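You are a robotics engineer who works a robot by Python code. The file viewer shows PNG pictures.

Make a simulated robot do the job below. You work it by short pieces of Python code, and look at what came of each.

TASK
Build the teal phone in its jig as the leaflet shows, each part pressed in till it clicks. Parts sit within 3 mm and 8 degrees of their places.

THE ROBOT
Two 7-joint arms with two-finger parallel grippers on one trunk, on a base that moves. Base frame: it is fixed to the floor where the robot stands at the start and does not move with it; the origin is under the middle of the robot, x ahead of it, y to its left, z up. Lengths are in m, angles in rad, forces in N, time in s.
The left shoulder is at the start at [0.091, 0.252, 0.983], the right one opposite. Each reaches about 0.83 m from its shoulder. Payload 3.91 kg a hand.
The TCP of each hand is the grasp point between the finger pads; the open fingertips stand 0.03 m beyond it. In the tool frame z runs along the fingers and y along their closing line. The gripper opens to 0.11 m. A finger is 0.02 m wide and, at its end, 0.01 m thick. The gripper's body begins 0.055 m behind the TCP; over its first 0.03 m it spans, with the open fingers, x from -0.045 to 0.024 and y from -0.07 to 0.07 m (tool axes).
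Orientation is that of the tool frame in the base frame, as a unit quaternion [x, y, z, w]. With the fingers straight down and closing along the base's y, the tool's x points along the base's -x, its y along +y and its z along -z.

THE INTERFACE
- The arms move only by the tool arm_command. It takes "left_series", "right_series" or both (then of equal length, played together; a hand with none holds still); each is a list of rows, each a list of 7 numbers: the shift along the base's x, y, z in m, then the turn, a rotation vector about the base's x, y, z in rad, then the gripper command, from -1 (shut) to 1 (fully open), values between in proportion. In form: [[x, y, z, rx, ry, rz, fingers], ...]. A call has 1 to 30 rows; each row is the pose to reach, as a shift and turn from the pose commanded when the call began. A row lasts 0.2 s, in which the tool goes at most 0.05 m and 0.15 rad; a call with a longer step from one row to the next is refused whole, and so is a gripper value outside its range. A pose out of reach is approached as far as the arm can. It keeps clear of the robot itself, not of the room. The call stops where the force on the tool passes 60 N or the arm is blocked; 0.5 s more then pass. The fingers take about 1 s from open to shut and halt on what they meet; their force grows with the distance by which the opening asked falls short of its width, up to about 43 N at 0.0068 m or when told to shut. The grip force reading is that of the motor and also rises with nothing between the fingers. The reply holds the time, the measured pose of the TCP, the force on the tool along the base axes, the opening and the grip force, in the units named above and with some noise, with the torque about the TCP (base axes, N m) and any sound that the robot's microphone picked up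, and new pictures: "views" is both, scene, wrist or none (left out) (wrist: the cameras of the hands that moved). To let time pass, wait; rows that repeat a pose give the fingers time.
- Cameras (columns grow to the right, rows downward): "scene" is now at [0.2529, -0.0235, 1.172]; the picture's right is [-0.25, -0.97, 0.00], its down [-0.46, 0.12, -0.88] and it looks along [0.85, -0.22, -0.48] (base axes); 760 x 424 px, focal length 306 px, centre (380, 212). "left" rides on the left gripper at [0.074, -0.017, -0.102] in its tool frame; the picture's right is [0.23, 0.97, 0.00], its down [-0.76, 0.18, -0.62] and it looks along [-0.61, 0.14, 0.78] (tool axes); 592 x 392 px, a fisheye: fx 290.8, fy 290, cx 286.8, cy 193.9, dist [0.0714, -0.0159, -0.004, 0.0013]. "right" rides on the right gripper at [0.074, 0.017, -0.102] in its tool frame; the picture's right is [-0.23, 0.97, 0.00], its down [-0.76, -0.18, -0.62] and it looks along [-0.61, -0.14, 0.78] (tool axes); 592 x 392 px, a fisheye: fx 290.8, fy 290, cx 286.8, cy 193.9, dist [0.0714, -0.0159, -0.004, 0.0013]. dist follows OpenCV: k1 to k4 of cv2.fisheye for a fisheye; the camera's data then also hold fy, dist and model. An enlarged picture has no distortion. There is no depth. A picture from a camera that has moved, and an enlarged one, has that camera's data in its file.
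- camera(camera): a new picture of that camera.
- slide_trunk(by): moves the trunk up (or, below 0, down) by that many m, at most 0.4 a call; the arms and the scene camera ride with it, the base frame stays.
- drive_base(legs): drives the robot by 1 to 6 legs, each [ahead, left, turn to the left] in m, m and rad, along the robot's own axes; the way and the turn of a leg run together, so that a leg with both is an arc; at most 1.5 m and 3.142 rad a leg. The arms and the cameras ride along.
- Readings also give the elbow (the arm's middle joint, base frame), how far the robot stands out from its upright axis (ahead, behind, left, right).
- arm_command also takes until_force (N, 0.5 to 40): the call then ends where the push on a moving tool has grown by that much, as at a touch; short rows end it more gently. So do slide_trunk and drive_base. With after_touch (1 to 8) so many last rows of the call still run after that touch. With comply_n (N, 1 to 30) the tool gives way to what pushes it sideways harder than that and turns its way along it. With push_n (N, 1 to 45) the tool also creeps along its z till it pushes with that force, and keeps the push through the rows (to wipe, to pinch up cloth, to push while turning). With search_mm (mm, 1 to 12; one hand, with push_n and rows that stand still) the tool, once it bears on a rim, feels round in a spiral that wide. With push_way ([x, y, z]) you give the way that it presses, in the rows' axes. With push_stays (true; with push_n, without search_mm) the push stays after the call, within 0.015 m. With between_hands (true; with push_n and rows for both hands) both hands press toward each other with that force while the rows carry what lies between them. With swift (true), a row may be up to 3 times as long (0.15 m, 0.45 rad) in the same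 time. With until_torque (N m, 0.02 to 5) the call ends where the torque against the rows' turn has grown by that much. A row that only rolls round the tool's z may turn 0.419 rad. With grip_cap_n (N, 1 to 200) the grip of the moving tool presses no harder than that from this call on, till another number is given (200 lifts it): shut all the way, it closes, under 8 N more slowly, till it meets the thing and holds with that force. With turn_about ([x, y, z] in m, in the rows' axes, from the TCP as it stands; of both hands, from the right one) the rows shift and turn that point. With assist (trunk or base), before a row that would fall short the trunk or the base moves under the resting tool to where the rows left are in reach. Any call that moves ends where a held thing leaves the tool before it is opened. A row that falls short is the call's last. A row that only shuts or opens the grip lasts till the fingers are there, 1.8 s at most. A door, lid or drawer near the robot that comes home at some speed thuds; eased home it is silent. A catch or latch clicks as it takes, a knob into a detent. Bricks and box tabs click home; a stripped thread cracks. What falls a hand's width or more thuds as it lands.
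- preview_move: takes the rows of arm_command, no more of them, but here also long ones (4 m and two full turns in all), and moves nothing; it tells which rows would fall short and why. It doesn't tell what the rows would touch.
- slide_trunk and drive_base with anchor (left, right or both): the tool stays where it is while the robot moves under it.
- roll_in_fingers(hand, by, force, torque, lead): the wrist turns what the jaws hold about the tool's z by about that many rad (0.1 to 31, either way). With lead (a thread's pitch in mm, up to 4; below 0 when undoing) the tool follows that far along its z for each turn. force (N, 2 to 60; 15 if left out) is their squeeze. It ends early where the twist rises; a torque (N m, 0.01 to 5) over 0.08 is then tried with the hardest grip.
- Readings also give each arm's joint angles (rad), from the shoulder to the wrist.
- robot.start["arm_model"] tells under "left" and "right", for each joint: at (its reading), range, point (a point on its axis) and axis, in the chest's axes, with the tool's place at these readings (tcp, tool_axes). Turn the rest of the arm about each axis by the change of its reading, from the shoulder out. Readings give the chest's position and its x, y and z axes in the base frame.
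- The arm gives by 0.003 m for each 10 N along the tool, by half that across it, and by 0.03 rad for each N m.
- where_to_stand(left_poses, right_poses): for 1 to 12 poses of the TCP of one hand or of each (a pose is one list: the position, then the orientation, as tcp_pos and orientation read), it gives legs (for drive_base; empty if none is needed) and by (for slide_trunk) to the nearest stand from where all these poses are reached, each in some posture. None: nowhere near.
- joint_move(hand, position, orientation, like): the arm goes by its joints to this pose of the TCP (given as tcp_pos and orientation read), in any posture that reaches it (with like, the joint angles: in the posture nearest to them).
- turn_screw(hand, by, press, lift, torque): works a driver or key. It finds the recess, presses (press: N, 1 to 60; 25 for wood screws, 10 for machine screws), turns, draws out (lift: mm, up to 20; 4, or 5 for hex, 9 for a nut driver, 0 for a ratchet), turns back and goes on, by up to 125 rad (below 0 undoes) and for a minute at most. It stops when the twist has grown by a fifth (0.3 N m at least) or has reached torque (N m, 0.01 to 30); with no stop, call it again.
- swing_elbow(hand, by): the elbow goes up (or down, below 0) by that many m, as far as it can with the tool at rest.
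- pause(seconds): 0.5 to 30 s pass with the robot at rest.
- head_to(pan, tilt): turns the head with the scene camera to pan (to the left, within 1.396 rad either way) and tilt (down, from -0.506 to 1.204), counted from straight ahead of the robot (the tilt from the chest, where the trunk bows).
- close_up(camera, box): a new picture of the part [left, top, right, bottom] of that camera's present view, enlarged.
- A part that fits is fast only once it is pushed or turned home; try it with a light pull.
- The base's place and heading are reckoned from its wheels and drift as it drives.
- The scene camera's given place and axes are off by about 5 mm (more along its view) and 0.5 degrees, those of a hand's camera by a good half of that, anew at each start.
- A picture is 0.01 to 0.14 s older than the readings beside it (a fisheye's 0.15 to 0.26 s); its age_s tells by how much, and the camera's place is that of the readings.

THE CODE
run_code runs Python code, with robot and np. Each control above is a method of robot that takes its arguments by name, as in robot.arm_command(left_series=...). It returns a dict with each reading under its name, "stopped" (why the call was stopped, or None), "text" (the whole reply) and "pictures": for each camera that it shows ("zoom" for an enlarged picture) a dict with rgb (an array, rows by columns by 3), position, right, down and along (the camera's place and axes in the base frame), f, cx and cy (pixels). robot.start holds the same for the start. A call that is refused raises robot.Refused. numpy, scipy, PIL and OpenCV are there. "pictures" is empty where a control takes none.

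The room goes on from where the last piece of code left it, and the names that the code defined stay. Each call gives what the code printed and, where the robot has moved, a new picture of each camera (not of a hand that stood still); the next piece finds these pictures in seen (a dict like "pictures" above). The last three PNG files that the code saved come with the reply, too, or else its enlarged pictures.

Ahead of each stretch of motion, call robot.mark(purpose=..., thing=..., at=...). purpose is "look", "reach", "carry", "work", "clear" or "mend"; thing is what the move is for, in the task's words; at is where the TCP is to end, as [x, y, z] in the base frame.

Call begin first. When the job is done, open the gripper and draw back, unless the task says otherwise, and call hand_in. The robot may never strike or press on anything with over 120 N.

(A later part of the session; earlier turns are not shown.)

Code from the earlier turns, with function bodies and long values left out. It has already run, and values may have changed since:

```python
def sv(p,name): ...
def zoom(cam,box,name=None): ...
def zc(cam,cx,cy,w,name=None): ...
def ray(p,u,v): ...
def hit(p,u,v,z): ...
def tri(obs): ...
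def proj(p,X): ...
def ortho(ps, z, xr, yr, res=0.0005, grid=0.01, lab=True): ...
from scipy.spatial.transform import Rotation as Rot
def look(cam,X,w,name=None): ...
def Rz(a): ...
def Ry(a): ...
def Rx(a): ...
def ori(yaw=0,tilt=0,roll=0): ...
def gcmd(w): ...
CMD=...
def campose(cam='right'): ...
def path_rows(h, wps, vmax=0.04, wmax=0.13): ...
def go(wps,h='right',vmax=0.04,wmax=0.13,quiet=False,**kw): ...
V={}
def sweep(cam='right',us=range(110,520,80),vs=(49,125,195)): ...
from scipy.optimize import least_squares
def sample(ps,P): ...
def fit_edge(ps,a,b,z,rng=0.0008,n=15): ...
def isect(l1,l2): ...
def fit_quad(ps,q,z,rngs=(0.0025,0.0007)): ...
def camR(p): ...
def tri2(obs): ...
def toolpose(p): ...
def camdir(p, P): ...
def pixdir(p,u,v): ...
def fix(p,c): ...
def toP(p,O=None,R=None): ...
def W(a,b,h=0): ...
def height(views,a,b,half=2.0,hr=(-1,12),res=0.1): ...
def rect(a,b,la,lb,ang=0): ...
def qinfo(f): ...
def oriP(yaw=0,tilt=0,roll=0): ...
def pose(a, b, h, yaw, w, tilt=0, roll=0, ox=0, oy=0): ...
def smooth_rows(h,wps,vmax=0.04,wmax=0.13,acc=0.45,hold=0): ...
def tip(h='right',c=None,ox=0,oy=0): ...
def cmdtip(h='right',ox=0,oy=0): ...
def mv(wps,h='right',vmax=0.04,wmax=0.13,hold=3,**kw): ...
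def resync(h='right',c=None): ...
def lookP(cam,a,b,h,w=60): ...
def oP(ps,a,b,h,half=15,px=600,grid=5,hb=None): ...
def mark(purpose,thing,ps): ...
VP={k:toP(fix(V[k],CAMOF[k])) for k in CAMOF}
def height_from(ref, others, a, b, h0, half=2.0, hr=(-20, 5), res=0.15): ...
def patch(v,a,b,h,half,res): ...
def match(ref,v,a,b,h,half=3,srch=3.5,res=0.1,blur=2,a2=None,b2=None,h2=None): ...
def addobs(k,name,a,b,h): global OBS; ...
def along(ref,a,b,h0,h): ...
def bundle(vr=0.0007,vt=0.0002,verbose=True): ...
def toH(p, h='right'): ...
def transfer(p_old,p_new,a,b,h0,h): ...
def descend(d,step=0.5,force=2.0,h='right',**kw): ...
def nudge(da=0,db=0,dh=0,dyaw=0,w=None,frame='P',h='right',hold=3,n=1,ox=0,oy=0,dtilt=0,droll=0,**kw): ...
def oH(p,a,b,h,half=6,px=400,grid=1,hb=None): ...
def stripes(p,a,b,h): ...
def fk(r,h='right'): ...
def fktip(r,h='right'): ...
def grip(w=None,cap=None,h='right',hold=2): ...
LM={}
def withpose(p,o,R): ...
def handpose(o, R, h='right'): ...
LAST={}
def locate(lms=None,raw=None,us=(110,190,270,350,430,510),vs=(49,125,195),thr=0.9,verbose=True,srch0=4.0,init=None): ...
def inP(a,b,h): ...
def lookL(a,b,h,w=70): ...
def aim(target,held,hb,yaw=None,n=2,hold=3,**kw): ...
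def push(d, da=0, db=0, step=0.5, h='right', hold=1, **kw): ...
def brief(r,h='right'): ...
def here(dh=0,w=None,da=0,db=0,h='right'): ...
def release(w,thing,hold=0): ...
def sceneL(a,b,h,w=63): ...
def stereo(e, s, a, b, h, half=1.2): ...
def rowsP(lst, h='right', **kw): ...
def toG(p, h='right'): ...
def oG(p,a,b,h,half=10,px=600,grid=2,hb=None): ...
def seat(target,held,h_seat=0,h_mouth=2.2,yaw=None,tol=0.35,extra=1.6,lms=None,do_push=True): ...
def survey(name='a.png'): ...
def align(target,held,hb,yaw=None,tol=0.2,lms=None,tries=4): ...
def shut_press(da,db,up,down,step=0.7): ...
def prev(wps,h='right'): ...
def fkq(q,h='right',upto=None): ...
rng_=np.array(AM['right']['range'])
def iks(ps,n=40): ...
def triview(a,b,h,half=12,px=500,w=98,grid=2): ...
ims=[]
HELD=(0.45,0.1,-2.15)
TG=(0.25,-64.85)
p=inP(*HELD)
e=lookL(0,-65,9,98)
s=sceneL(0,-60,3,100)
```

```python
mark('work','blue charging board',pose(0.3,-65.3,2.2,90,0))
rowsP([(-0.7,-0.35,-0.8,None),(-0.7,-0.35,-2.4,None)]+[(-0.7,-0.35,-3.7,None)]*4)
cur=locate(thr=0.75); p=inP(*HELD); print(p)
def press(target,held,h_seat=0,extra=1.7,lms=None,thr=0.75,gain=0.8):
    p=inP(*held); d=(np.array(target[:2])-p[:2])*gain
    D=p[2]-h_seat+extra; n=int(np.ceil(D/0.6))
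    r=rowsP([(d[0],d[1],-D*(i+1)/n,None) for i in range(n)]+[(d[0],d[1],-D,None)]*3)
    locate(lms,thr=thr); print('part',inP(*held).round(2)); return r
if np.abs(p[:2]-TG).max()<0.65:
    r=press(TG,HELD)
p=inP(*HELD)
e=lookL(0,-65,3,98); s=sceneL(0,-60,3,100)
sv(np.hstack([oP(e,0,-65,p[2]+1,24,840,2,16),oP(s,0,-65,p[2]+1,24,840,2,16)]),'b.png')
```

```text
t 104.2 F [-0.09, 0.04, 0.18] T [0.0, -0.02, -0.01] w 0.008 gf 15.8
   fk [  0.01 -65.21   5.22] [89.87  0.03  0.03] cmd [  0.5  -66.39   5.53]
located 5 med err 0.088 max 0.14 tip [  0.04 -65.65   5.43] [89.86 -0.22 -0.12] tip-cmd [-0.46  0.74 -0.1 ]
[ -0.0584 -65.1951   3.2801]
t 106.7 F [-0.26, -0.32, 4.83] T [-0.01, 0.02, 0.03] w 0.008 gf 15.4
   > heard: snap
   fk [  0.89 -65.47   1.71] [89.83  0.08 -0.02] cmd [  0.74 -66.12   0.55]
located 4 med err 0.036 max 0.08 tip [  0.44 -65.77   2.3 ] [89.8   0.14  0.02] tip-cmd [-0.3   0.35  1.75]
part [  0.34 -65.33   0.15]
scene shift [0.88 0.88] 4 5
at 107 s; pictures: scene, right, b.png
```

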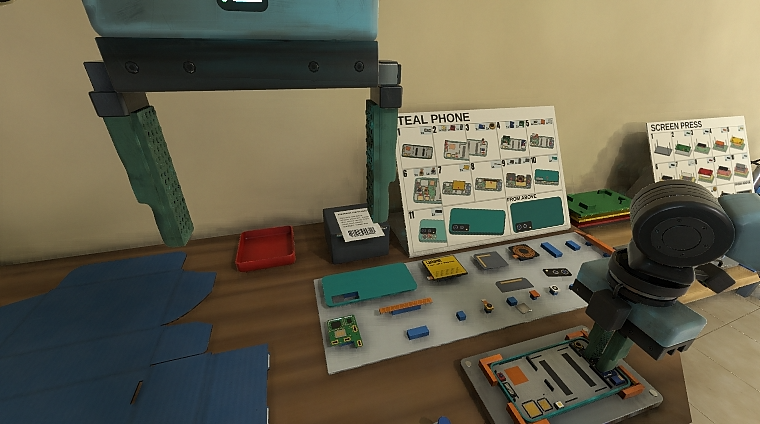

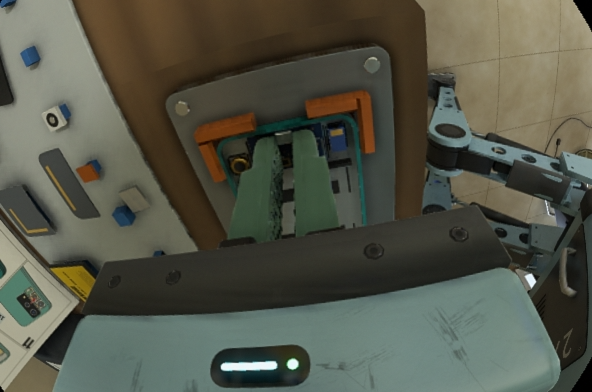

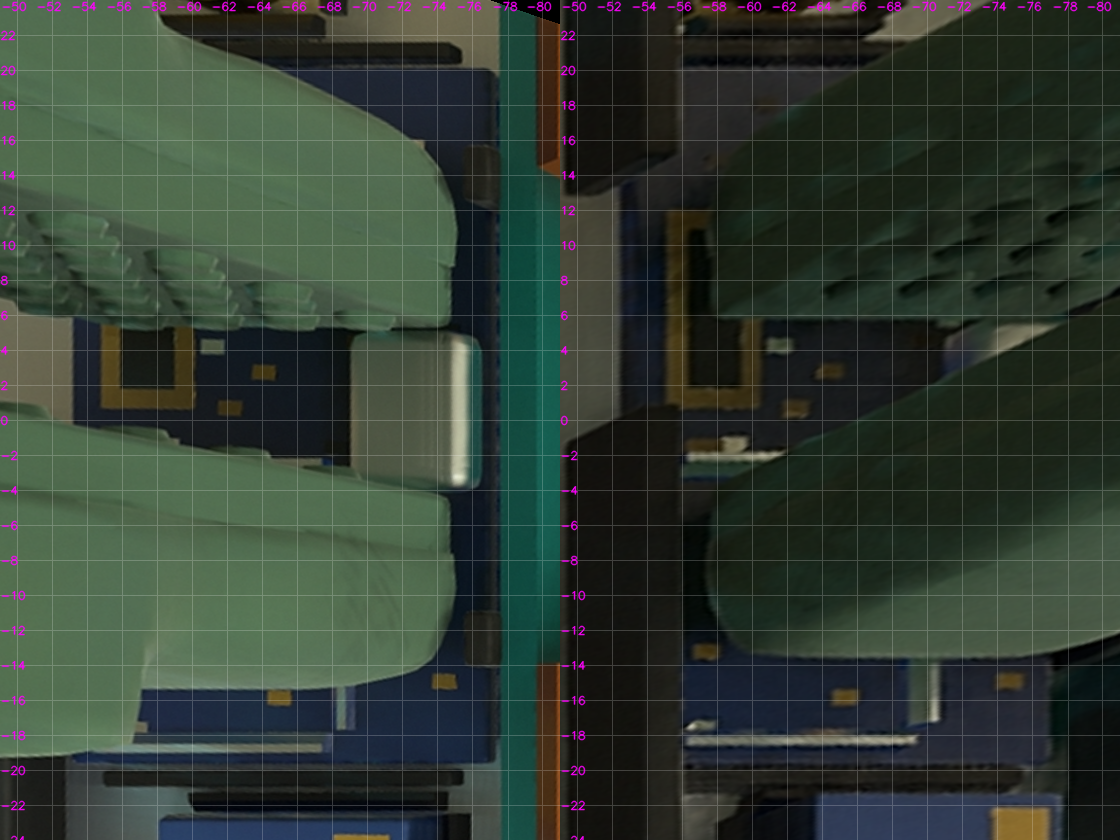

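```python
CH=dict(r)
def ik(ps,like):
    def f(q):
        p,R,_=fkq(q); return np.concatenate([(p-ps[0])*50,(R-ps[1]).ravel()*10,(q-like)*0.02])
    return least_squares(f,np.array(like,float),bounds=(rng_[:,0],rng_[:,1])).x
print(r['right_joint angles'])
A=pose(0,-60,90,60,24); qa=ik(A,np.array(r['right_joint angles'])); print(qa,fkq(qa)[2])
for B,like in ((pose(144,258,70,0,24),(2.4,0.3,-1.6,1.45,1.6,-1.6,1.1)),(pose(40,60,90,30,24),(2.5,0.9,-1.7,2.0,1.7,-1.6,0.6)),(pose(90,160,80,15,24),(2.5,0.6,-1.7,1.8,1.7,-1.6,0.8))):
    qb=ik(B,np.array(like)); print('qb',qb)
    for s_ in np.linspace(0,1,7):
        p,R,el=fkq(qa+(qb-qa)*s_); print('  ',p.round(3),R[:,2].round(2),el.round(2))
```

```text
[-0.199, 1.873, 0.843, 2.096, 1.735, -1.456, -0.873]
[-0.0264  1.9264  0.9034  2.0347  1.9112 -1.6245 -0.3666] [ 0.1905 -0.5551  1.0799]
qb [ 2.405   0.2749 -1.5427  1.4025  1.7435 -1.6813  1.093 ]
   [ 0.438 -0.373  0.916] [ 0.  0. -1.] [ 0.19 -0.56  1.08]
   [ 0.425 -0.455  0.892] [ 0.05  0.19 -0.98] [ 0.13 -0.58  1.02]
   [ 0.439 -0.454  0.834] [ 0.07  0.43 -0.9 ] [ 0.13 -0.58  0.93]
   [ 0.489 -0.37   0.797] [-0.    0.61 -0.79] [ 0.2  -0.54  0.86]
   [ 0.538 -0.24   0.808] [-0.14  0.61 -0.78] [ 0.3  -0.48  0.86]
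   [ 0.557 -0.119  0.849] [-0.19  0.39 -0.9 ] [ 0.38 -0.4   0.93]
   [ 0.567 -0.048  0.896] [ 0.  0. -1.] [ 0.41 -0.31  1.05]
qb [ 2.5707  0.9363 -1.6302  1.9834  1.8606 -1.6964  0.4886]
   [ 0.438 -0.373  0.916] [ 0.  0. -1.] [ 0.19 -0.56  1.08]
   [ 0.415 -0.428  0.911] [ 0.03  0.08 -1.  ] [ 0.13 -0.58  1.05]
   [ 0.407 -0.435  0.886] [ 0.04  0.23 -0.97] [ 0.12 -0.58  1.  ]
   [ 0.423 -0.396  0.866] [ 0.02  0.35 -0.94] [ 0.15 -0.58  0.95]
   [ 0.446 -0.333  0.867] [-0.03  0.37 -0.93] [ 0.21 -0.56  0.94]
   [ 0.463 -0.276  0.887] [-0.05  0.25 -0.97] [ 0.27 -0.54  0.98]
   [ 0.472 -0.251  0.916] [ 0.  0. -1.] [ 0.3  -0.5   1.06]
qb [ 2.5225  0.6088 -1.6399  1.7644  1.8436 -1.63    0.8462]
   [ 0.438 -0.373  0.916] [ 0.  0. -1.] [ 0.19 -0.56  1.08]
   [ 0.419 -0.437  0.901] [ 0.04  0.14 -0.99] [ 0.13 -0.58  1.03]
   [ 0.424 -0.434  0.862] [ 0.06  0.35 -0.94] [ 0.13 -0.58  0.96]
   [ 0.456 -0.37   0.838] [ 0.01  0.5  -0.86] [ 0.18 -0.57  0.91]
   [ 0.49  -0.274  0.846] [-0.08  0.51 -0.85] [ 0.26 -0.53  0.91]
   [ 0.506 -0.188  0.873] [-0.12  0.34 -0.93] [ 0.34 -0.48  0.97]
   [ 0.518 -0.149  0.906] [ 0.  0. -1.] [ 0.37 -0.42  1.07]
at 107 s; pictures: none, as the robot has not moved
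```

```python
release(13,'blue charging board')
tgt=pose(144,258,4,0,24); mark('reach','main board',tgt)
r=mv([here(20),pose(0,-45,100,45,24)],hold=0)
B=pose(25,35,100,25,24); qb=ik(B,np.array((2.65,1.0,-1.8,2.0,1.8,-1.6,0.5))); print(qb)
def jmove(ps,like,h='right'):
    r=robot.joint_move(hand=h,position=[float(x) for x in ps[0]],orientation=[float(x) for x in Rot.from_matrix(ps[1]).as_quat()],like=[float(x) for x in like])
    CMD[h]['p']=np.array(ps[0]);CMD[h]['R']=ps[1].copy(); brief(r,h); print(r[h+'_joint angles'],r[h+'_elbow'],*tip(h),cmdtip(h)); return r
r=jmove(B,qb)
print(prev([pose(140,250,22,0,24),tgt]))
```

```text
t 107.7 F [0.15, -0.01, 0.3] T [-0.03, 0.03, 0.01] w 0.0128 gf 0.0
t 109.8 F [0.5, -0.1, -0.6] T [-0.04, 0.04, 0.0] w 0.0232 gf 0.1
   tip [  0.45 -45.44 100.39] [45.15  0.06 -0.24] cmd [ -0. -45. 100.]
[ 2.7114  1.011  -1.7589  2.019   1.9119 -1.6733  0.5174]
t 115.9 F [0.2, -0.3, -0.7] T [0.01, 0.0, 0.0] w 0.0232 gf 0.1
[2.63, 1.016, -1.665, 2.019, 1.887, -1.709, 0.534] [0.2741, -0.5215, 1.0624] [25.71 35.61 98.61] [25.11  0.03  0.15] [ 25.  35. 100.]
every row is in reach
at 116 s; pictures: scene, right
```

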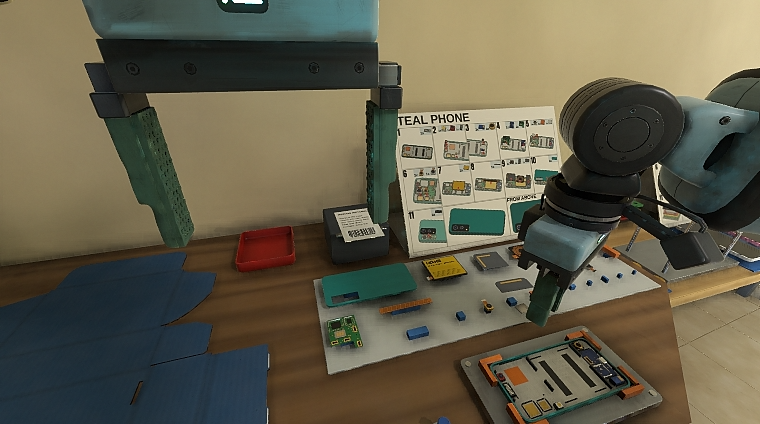

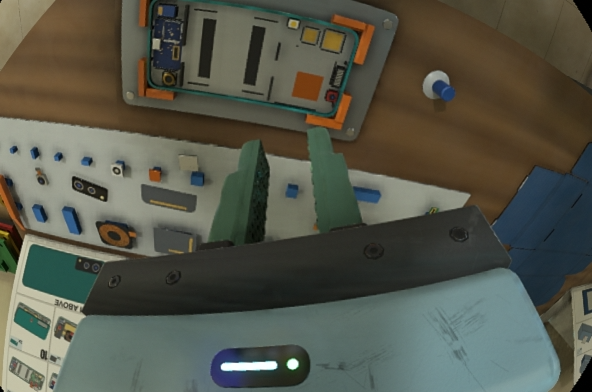

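```python
robot.pause(seconds=0.5)
cur=locate(us=(150,230,310,390),vs=(49,110)); REF1=cur+[lookL(0,b,0,60) for b in (-65,)]
sv(ortho(REF1,0.001,(-0.05,0.05),(-0.095,0.095),res=0.00014),'b.png')
tgt=pose(142,258.3,3,0,25)
r=mv([pose(134,245,22,0,25),tgt])
print(r['right_joint angles'],fktip(r))
e,sH,lH=triview(3,0,-6,20)
```

```text
located 21 med err 0.049 max 0.21 tip [25.08 35.03 98.31] [25.02 -0.01 -0.02] tip-cmd [ 0.08  0.03 -1.69]
t 119.0 F [-0.07, -0.24, -0.04] T [-0.01, -0.02, 0.01] w 0.0232 gf 0.1
   tip [143.02 258.28   3.15] [ 0.06 -0.1  -0.07] cmd [142.  258.3   3. ]
[2.416, 0.278, -1.754, 1.457, 1.78, -1.471, 1.105] (array([143.06, 259.1 ,   3.99]), array([-0.08, -0.12, -0.09]))
slope [ 0.557 -0.122] slope [ 0.827 -0.096] slope [ 0.509 -0.079]
at 119 s; pictures: scene, right, b.png, a.png
```

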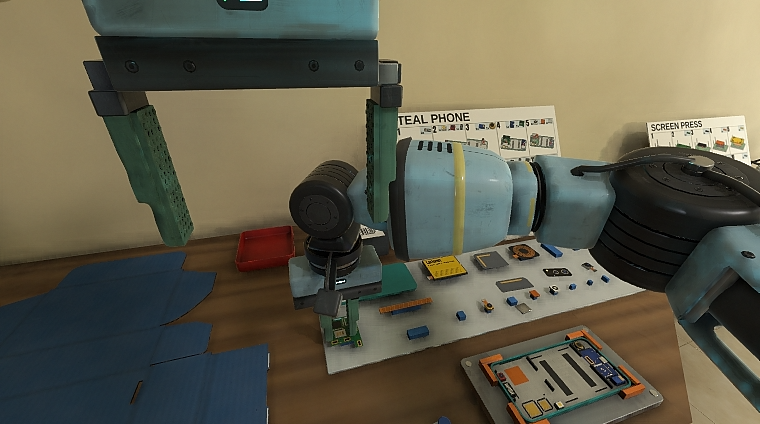

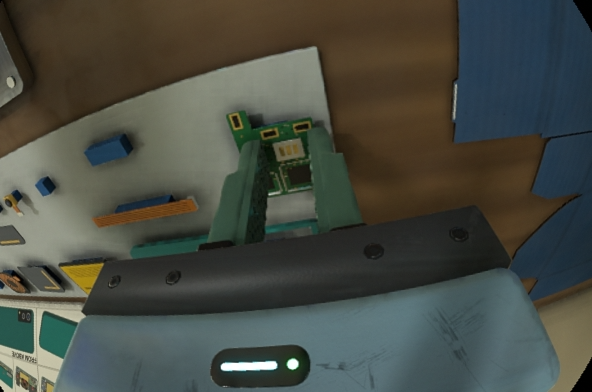

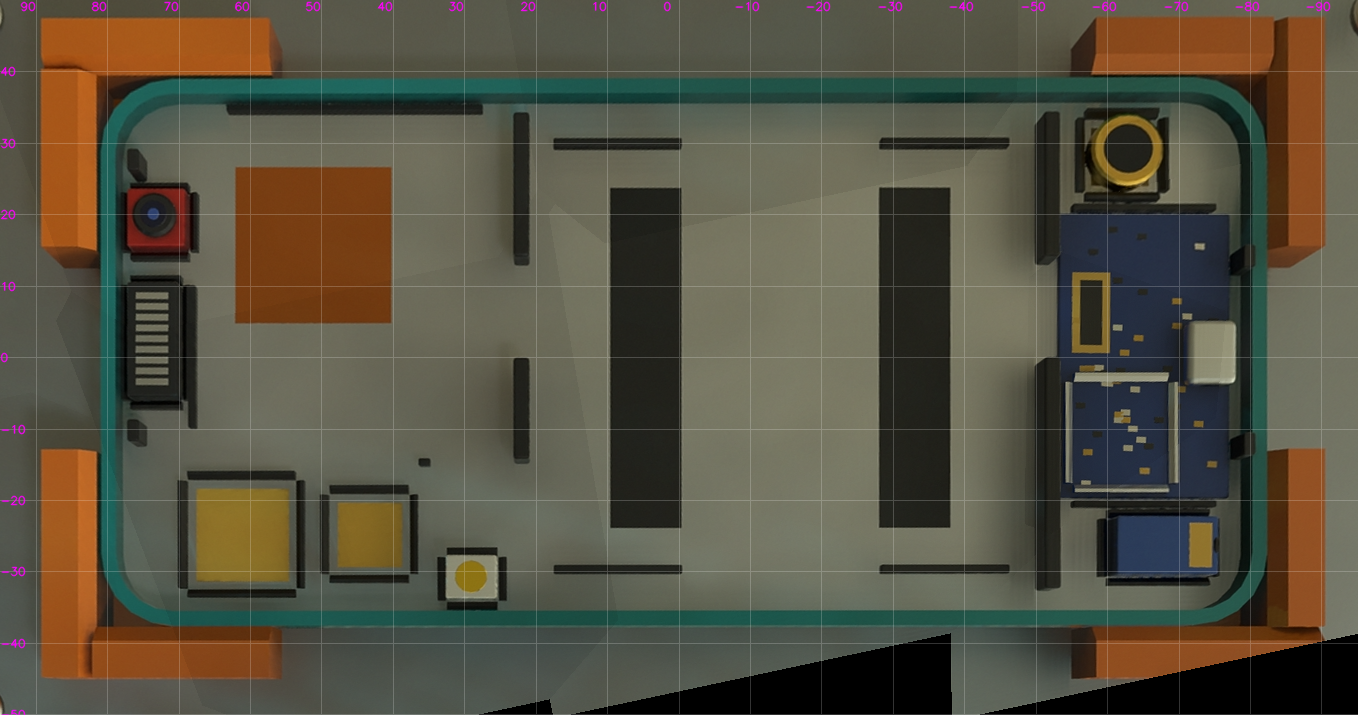

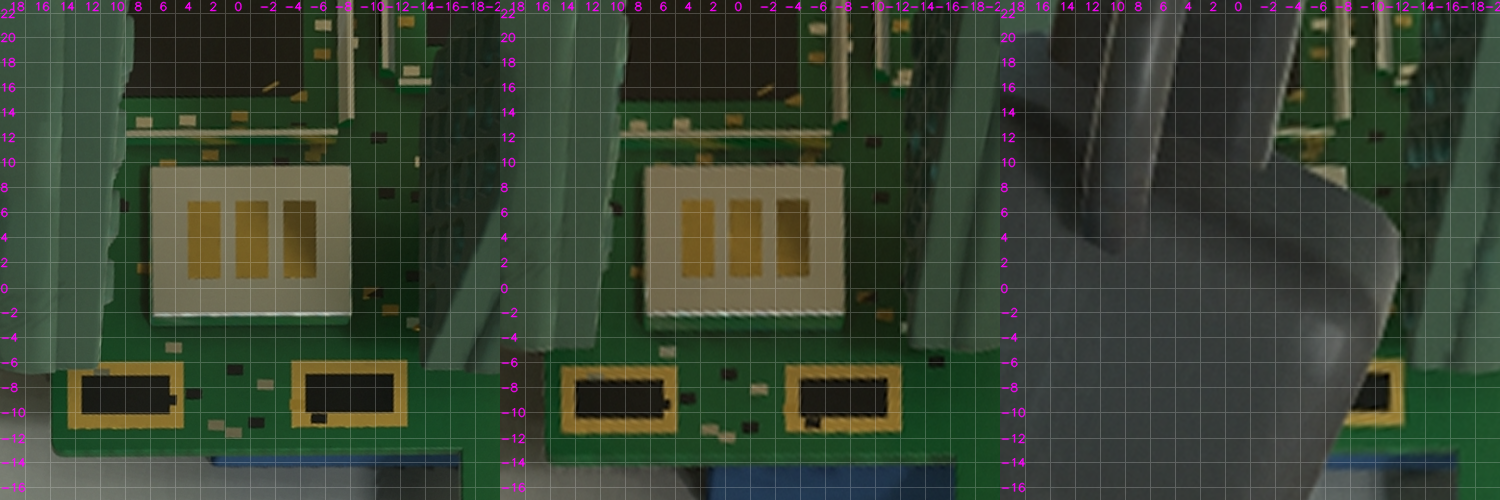

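```python
V['s8']=sweep(us=(49,110,190,270),vs=(125,195,250))
r=rowsP([(0,-0.8,-2.5,None),(0,-0.8,-5,None),(0,-0.8,-6.2,None)]+[(0,-0.8,-6.2,None)]*3)
e,sH,lH=triview(3,0,-0.2,20)
```

```text
t 120.3 F [-0.17, 0.22, -0.06] T [0.03, -0.01, 0.0] w 0.0232 gf 0.1
   fk [142.38 257.36  -2.6 ] [ 0.   -0.24 -0.14] cmd [142.  257.5  -3.2]
slope [ 0.581 -0.128] slope [ 0.826 -0.099] slope [ 0.507 -0.082]
at 120 s; pictures: scene, right, a.png
```

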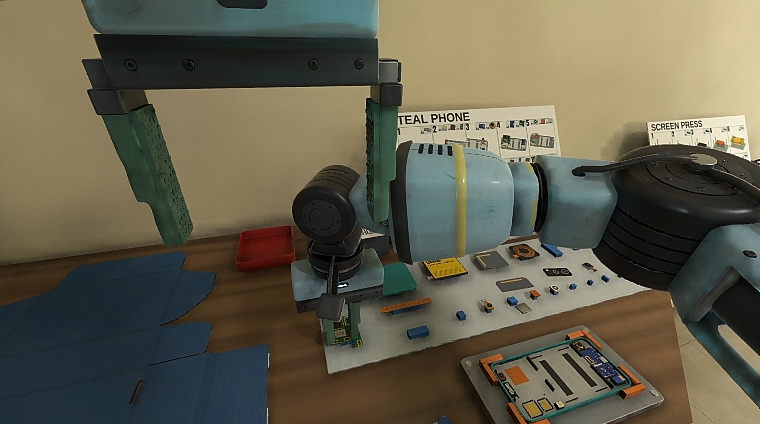

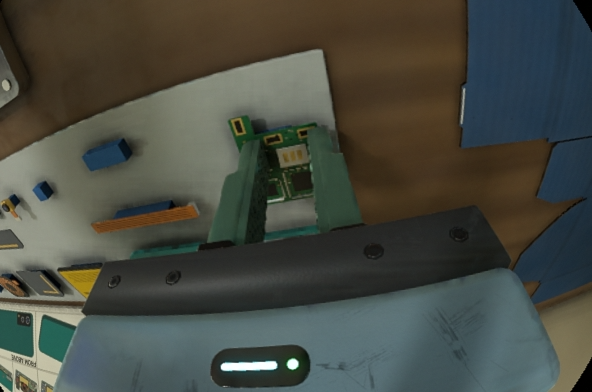

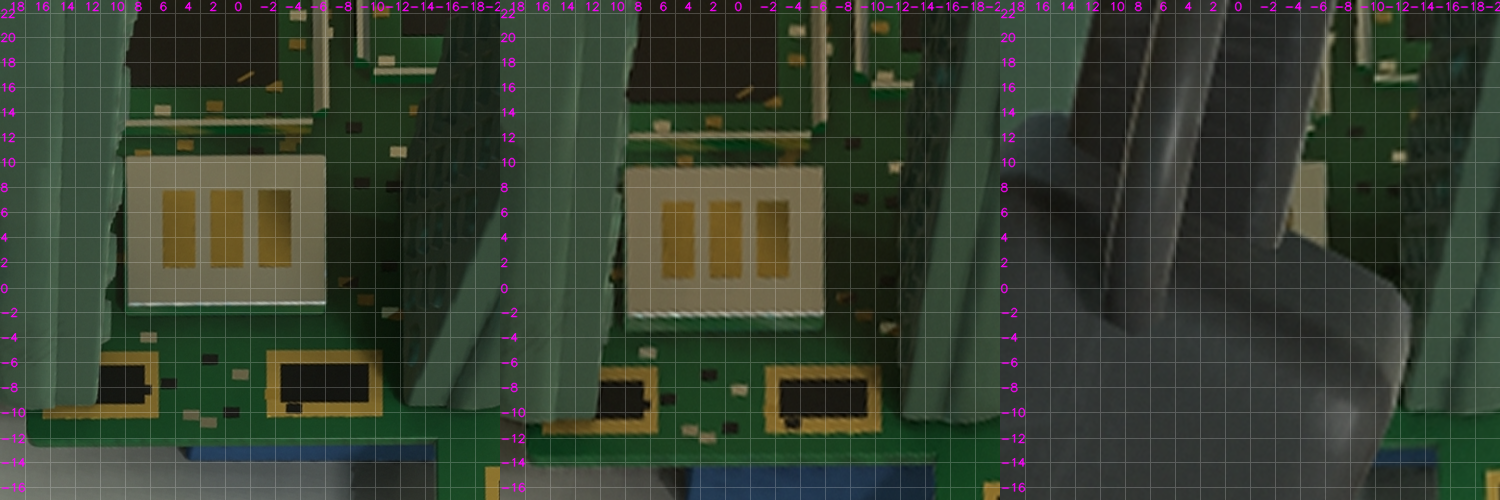

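```python
r=rowsP([(0,0.8,-0.6,None)]*3)
r=grip(None,7,hold=3)
e,sH,lH=triview(3,0,-0.2,20)
if r['right_grasp_force']>2 and r['right_grip_width']>0.015:
    tgt=pose(-1.5,51.3,12,0,0); mark('carry','main board',tgt)
    r=mv([here(20),pose(5,60,21,0,0),tgt],vmax=0.03)
    for i in range(4): LM.pop('orange%d'%i)
    for nm,a,b,h in (('sub0',11.8,-55.2,1),('sub1',1,-55.2,1),('sub2',11.8,-60,1),('sub3',1,-60,1),('jk0',-24,-70.5,4.5),('jk1',-29,-70.5,4.5),('ea0',8.2,73.3,3),('ea1',-3.8,73.3,3)): LM[nm]=(REF1,a,b,h,1.8)
    LM['fl']=(REF1,-30.97,28.93,4.6,2.6)
    cur=locate()
    hh=inP(0,0,-0.3)[2]; s=sceneL(5,40,3,126)
    sv(np.hstack([oP(cur,4,45,hh,36,840,2,28),oP(s,4,45,hh,36,840,2,28)]),'b.png'); print(hh,LAST['used'])
```

```text
t 121.0 F [0.38, -0.22, 1.78] T [-0.01, 0.01, 0.01] w 0.0231 gf 0.1
   fk [141.78 259.21  -2.04] [ 0.02 -0.28 -0.07] cmd [142.  258.3  -3.8]
t 122.6 F [0.33, -0.22, 2.5] T [-0.01, -0.03, 0.02] w 0.0158 gf 4.6
slope [ 0.581 -0.128] slope [ 0.82  -0.095] slope [ 0.504 -0.079] 
t 125.9 F [0.26, -0.08, -0.2] T [-0.01, -0.01, -0.01] w 0.0158 gf 5.5
   tip [ 0.43 51.34 10.21] [0.02 0.22 0.02] cmd [-1.5 51.3 12. ]
located 21 med err 0.065 max 0.17 tip [-1.38 50.97 11.24] [-0.    0.1  -0.05] tip-cmd [ 0.12 -0.33 -0.76]
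scene shift [0.59 0.84] 5 7
10.937198498461674 {'b11': np.float64(0.08), 'b12': np.float64(0.04), 'b13': np.float64(0.05), 'b20': np.float64(0.06), 'b21': np.float64(0.04), 'b22': np.float64(0.09), 'b23': np.float64(0.08), 'mcam3': np.float64(0.17), 'wcam0': np.float64(0.04), 'wcam2': np.float64(0.02), 'wcam3': np.float64(0.1), 'pin3': np.float64(0.14), 'sub0': np.float64(0.03), 'sub1': np.float64(0.07), 'sub2': np.float64(0.07), 'sub3': np.float64(0.02), 'jk0': np.float64(0.01), 'jk1': np.float64(0.04), 'ea0': np.float64(0.11), 'ea1': np.float64(0.13), 'fl': np.float64(0.05)}
at 126 s; pictures: scene, right, a.png, b.png
```

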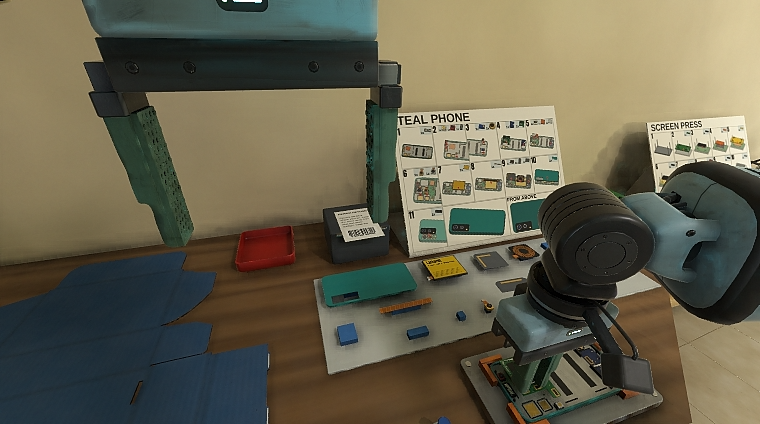

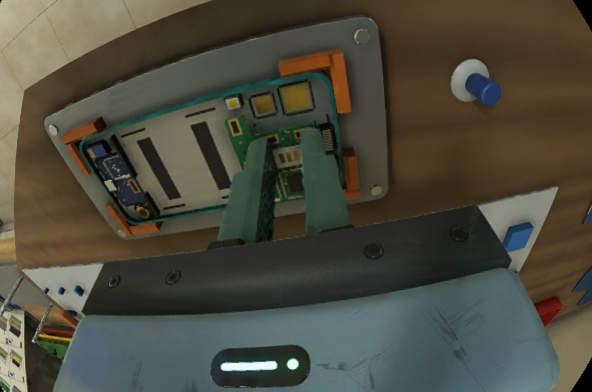

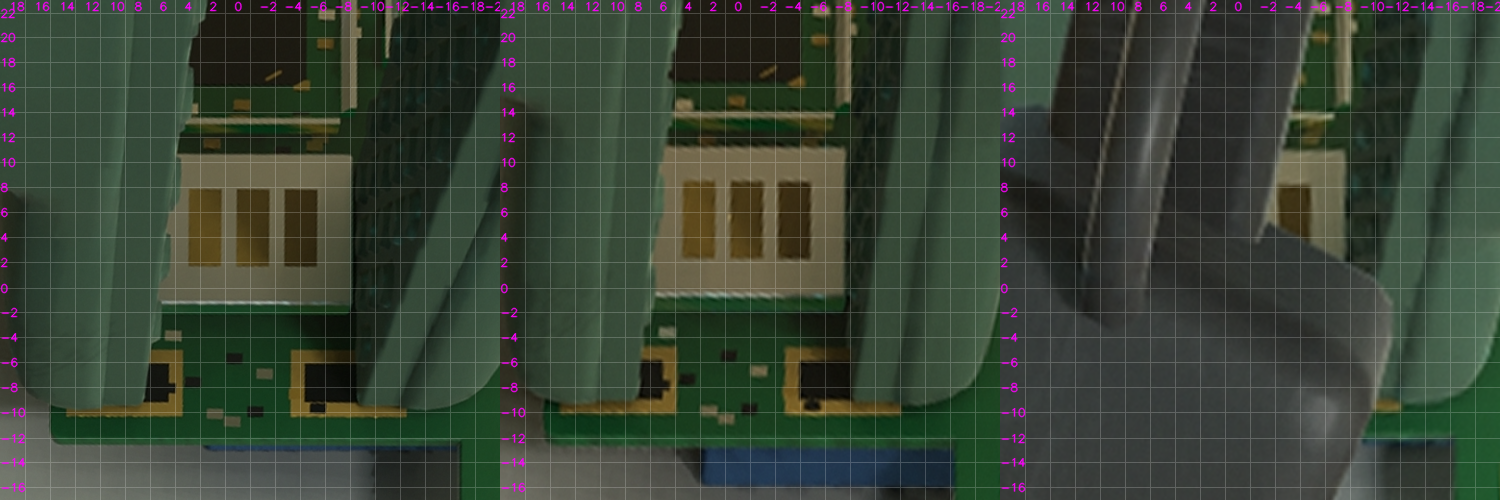

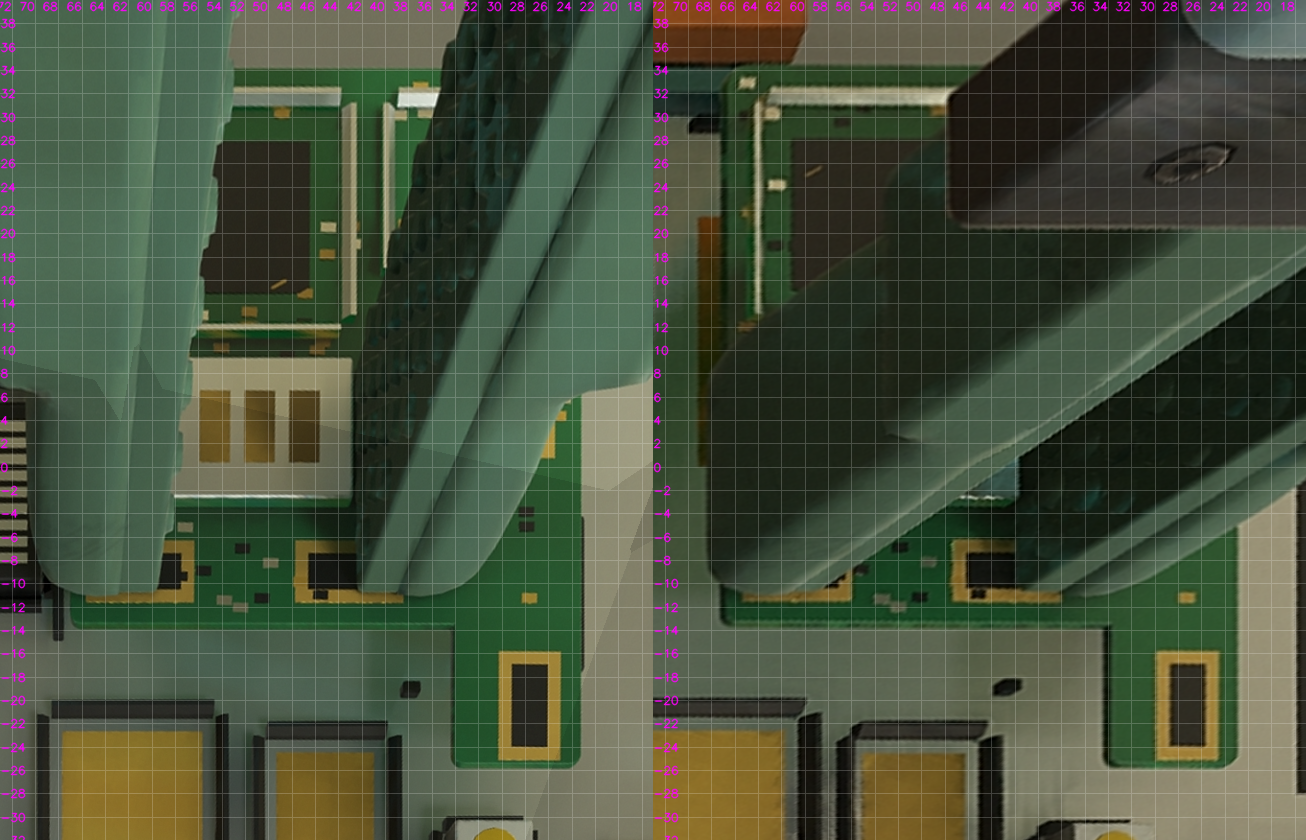

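```python
HELD=(11.7,-5.85,-1.25); TG=(10.12,45.55)
mark('work','main board',pose(-1.6,51.4,1.2,0,0))
rowsP([(-0.2,0.8,-2,None),(-0.2,0.8,-4.5,None)]+[(-0.2,0.8,-7.0,None)]*4)
cur=locate(); p=inP(*HELD); print(p)
if np.abs(p[:2]-TG).max()<0.75 and p[2]<4:
    r=press(TG,HELD,thr=0.9)
p=inP(*HELD); s=sceneL(5,40,3,126); cur=LAST['cur']
sv(np.hstack([oP(cur,4,45,p[2]+1,36,840,2,28),oP(s,4,45,p[2]+1,36,840,2,28)]),'b.png')
```

```text
t 127.2 F [-0.13, 0.16, -0.03] T [-0.04, 0.0, 0.02] w 0.0158 gf 5.1
   fk [-1.12 53.67  4.54] [-0.    0.14 -0.02] cmd [-1.7 52.1  5. ]
located 20 med err 0.041 max 0.45 tip [-1.64 51.85  4.33] [0.02 0.14 0.11] tip-cmd [ 0.06 -0.25 -0.67]
[10.0615 46.0055  3.0429]
t 129.5 F [-0.01, -0.31, 3.57] T [0.05, 0.0, 0.0] w 0.0158 gf 4.4
   > heard: snap
   fk [-0.96 52.84  1.82] [-0.02 -0.05  0.19] cmd [-1.65 51.74  0.26]
located 20 med err 0.044 max 0.35 tip [-1.75 51.22  1.58] [0.1  0.05 0.24] tip-cmd [-0.1  -0.52  1.32]
part [ 9.95 45.4   0.3 ]
scene shift [0.74 1.28] 2 5
at 130 s; pictures: scene, right, b.png
```

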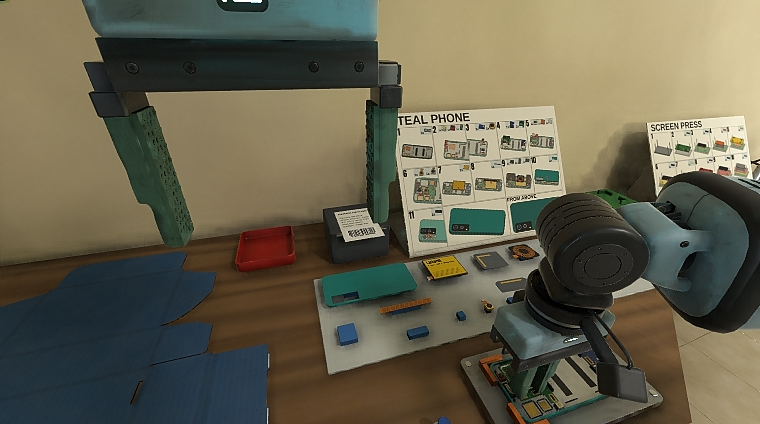

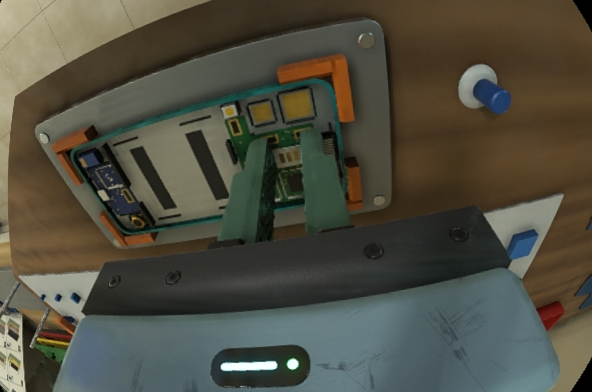

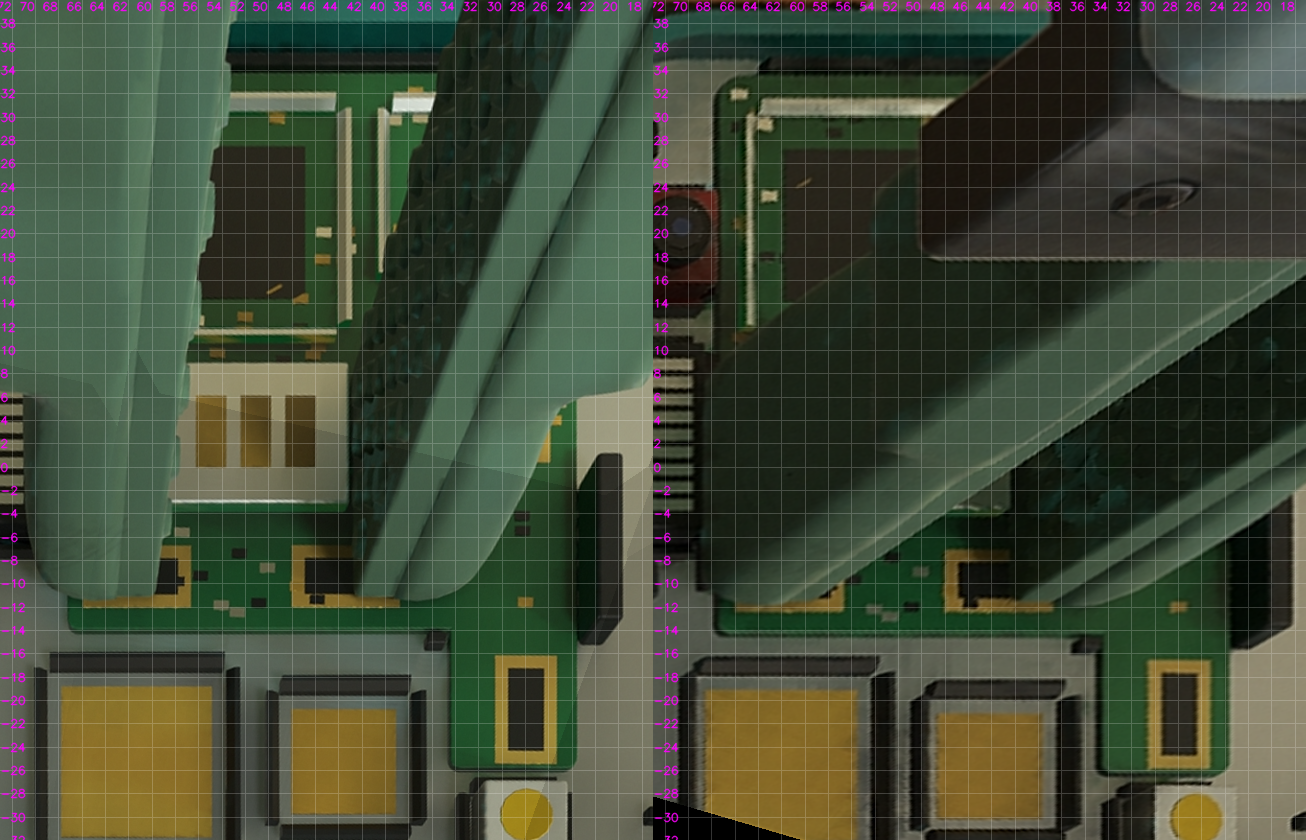

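```python
mark('clear','main board',here(15))
r=rowsP([(0,0,1.3,None),(0,0,1.6,19.5),(0,0,3,19.5)])
tgt=pose(120,-46.5,-7.5,6,28,ox=-4); mark('reach','silver shield',tgt)
r=mv([here(15),pose(113,-42,16,6,28,ox=-4),tgt])
print(r['right_joint angles'],fktip(r))
e,sH,lH=triview(2,0,-3.3,18)
V['s9']=sweep()
cur=locate(raw=V['s9'])
sv(ortho(toP(fix(V['s9'],'right')),-0.002,(0.1,0.16),(-0.15,0.04),res=0.00014),'b.png')
```

```text
t 130.5 F [-1.1, -0.7, -0.4] T [-0.05, 0.03, 0.02] w 0.0194 gf 0.1
   fk [-1.74 51.25  2.62] [-0.06  0.01  0.14] cmd [-1.65 51.74  3.26]
t 132.6 F [0.12, -0.25, -0.09] T [-0.02, 0.01, 0.0] w 0.0285 gf 0.0
   tip [115.13 -45.85  -8.25] [ 6.17 -0.12 -0.04] cmd [116.02 -46.92  -7.5 ]
[2.454, 1.004, -1.833, 1.677, 1.693, -1.501, 0.501] (array([114.16, -47.93,  -8.12]), array([ 5.95, -0.15, -0.04]))
slope [ 0.561 -0.125] slope [ 0.633 -0.953] slope [ 0.341 -0.841] 
too few []
at 133 s; pictures: scene, right, a.png, b.png
```

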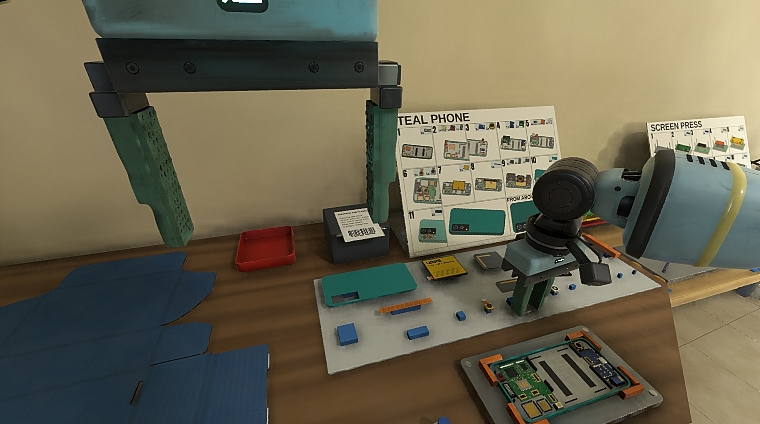

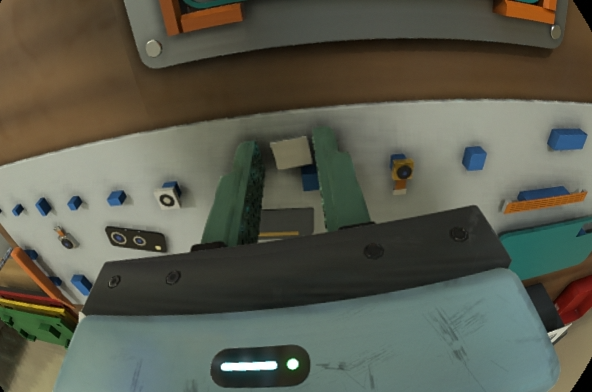

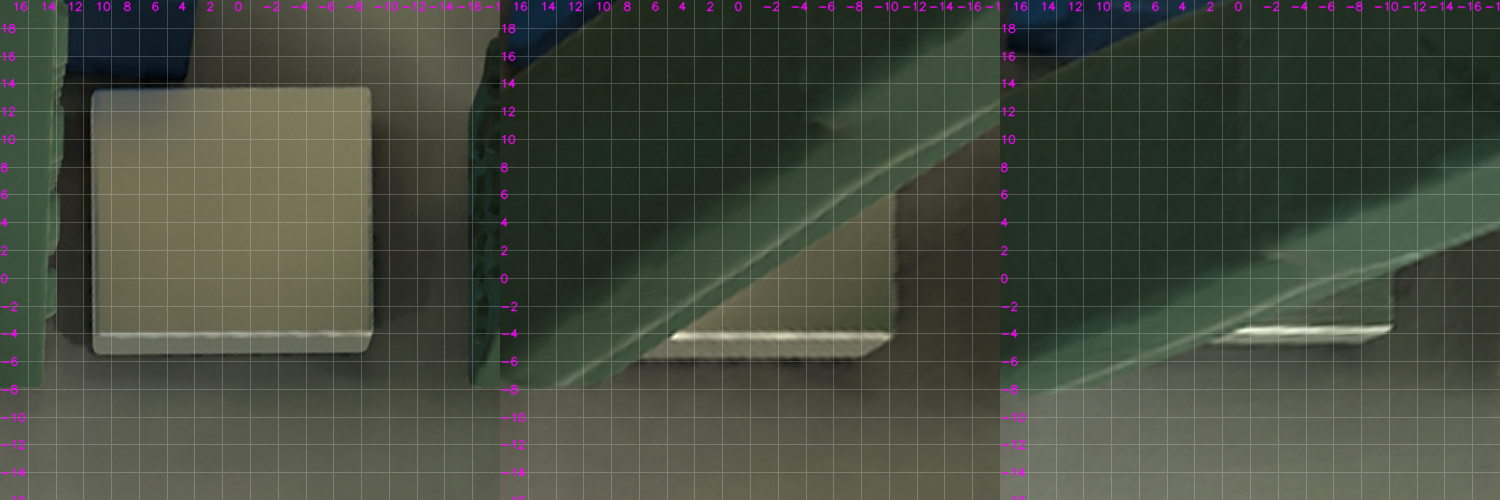

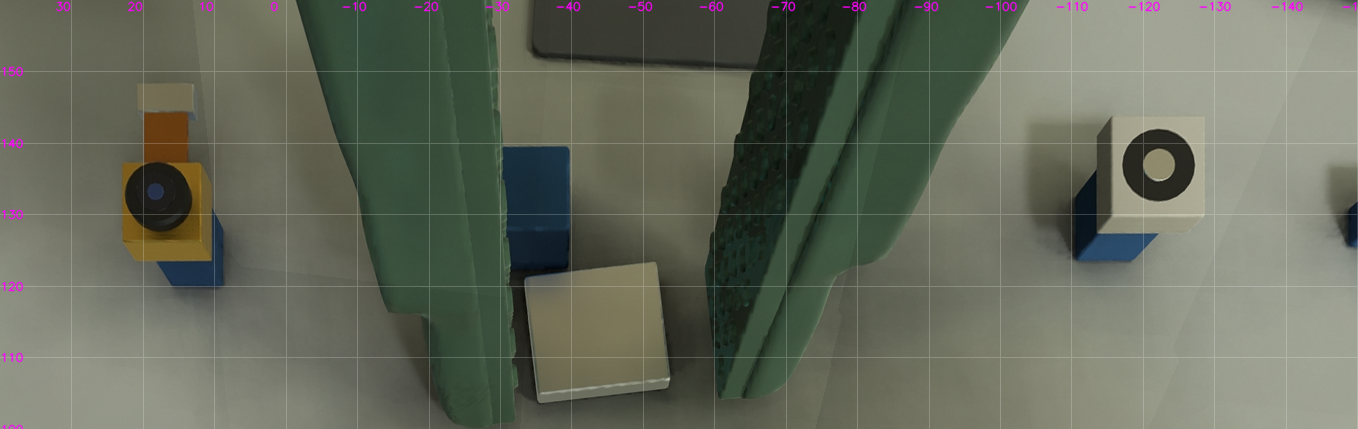

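```python
for nm,a,b in (('oc0',45.25,87.6),('oc1',45.25,-88.5),('oc2',-44.8,-88.5),('oc3',-44.8,87.6),('oe0',45.25,56.3),('oe1',45.25,-57.1),('oe2',-44.8,-57.1),('oe3',-44.8,56.3)): LM[nm]=(REF1,a,b,6,1.5)
cur=locate(raw=V['s9']+[zoom('right',[494,0,592,98])],thr=0.7); print(LAST['used'])
f=fit_quad(toH(e),rect(4.85,1.2,17.7,20.0,0.3),-0.0033,(0.0004,0.0003)); print(qinfo(f))
sv(np.hstack([oH(e,-3,0,-3.3,8,400,2,20)]),'a.png'); sv(oP(sH,-3,0,-3.3,8,400,2,20),'b.png')
```

```text
located 6 med err 0.095 max 0.24 tip [114.62 -47.82  -9.16] [ 5.99 -0.15 -0.12] tip-cmd [-1.4  -0.9  -1.66]
{'b10': np.float64(0.09), 'pin1': np.float64(0.06), 'ea0': np.float64(0.24), 'ea1': np.float64(0.14), 'oc1': np.float64(0.05), 'oe1': np.float64(0.1)}
(array([4.94, 1.34]), array([20.18, 17.55, 20.3 , 17.52]), 0.47)
at 133 s; pictures: a.png, b.png
```

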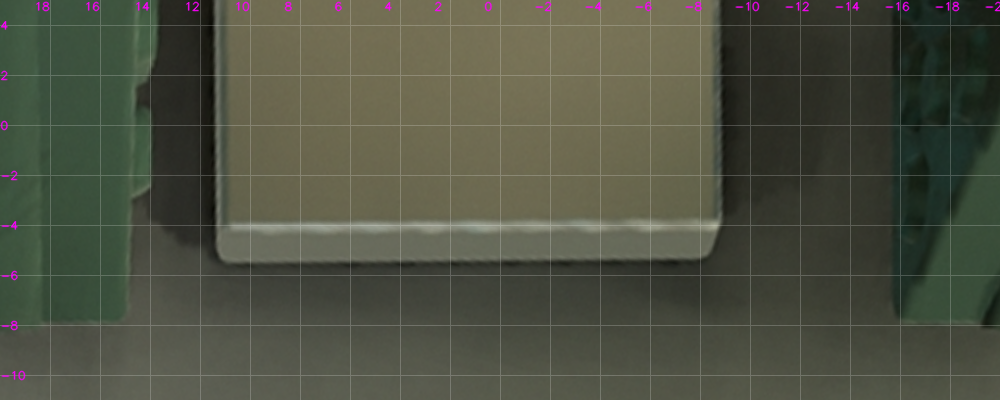

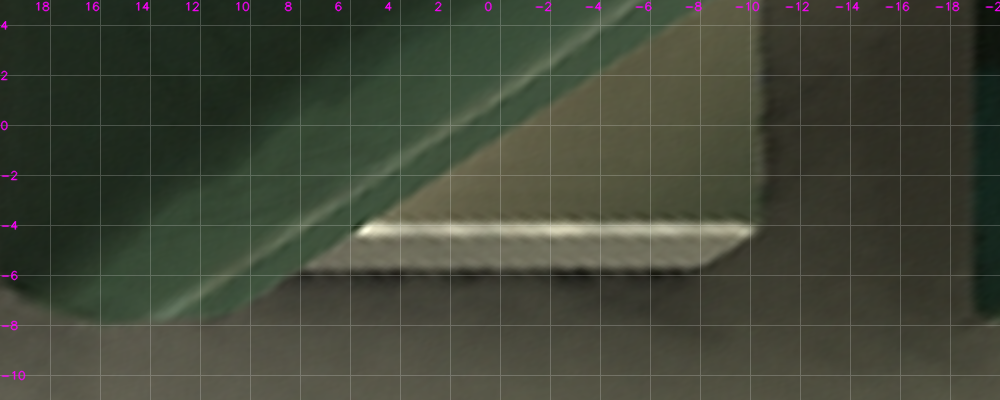

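```python
r=nudge(0,1.4,-2.8,frame='H',dyaw=0.3,n=2,hold=2)
r=grip(None,5,hold=2)
e,sH,lH=triview(2,0,1.4,16)
if r['right_grasp_force']>2 and r['right_grip_width']>0.019:
    tgt=pose(21.1+0.1,54.5+0.4,9,0,0,ox=-3.85); mark('carry','silver shield',tgt)
    r=mv([here(25),pose(27,48,18,0,0,ox=-3.85),tgt],vmax=0.035)
    cur=locate()
    hh=inP(0,0,1.4)[2]; s=sceneL(15,55,3,90); e=lookL(21,54,9,98)
    sv(np.hstack([oP(e,18,54,hh,18,700,2),oP(s,18,54,hh,18,700,2)]),'b.png'); print(hh)
```

```text
t 133.5 F [-0.03, 0.17, 0.11] T [0.01, 0.01, 0.01] w 0.0285 gf 0.1
   tip [116.46 -46.   -10.16] [ 6.02 -0.18 -0.04] cmd [115.88 -45.53 -10.3 ]
t 135.1 F [-0.06, 0.06, -0.05] T [-0.02, -0.01, 0.02] w 0.0197 gf 5.1
slope [ 0.58  -0.129] slope [ 0.634 -0.962] slope [ 0.341 -0.848] 
t 137.2 F [-0.1, 0.09, -0.04] T [0.0, 0.02, 0.0] w 0.0197 gf 5.4
   tip [17.39 54.38  9.91] [ 0.19  0.03 -0.16] cmd [17.35 54.9   9.  ]
located 23 med err 0.059 max 0.35 tip [17.61 53.37  9.4 ] [ 0.19  0.04 -0.25] tip-cmd [ 0.26 -1.53  0.4 ]
scene shift [0.46 1.4 ] 2 2
10.798421294380198
at 137 s; pictures: scene, right, a.png, b.png
```

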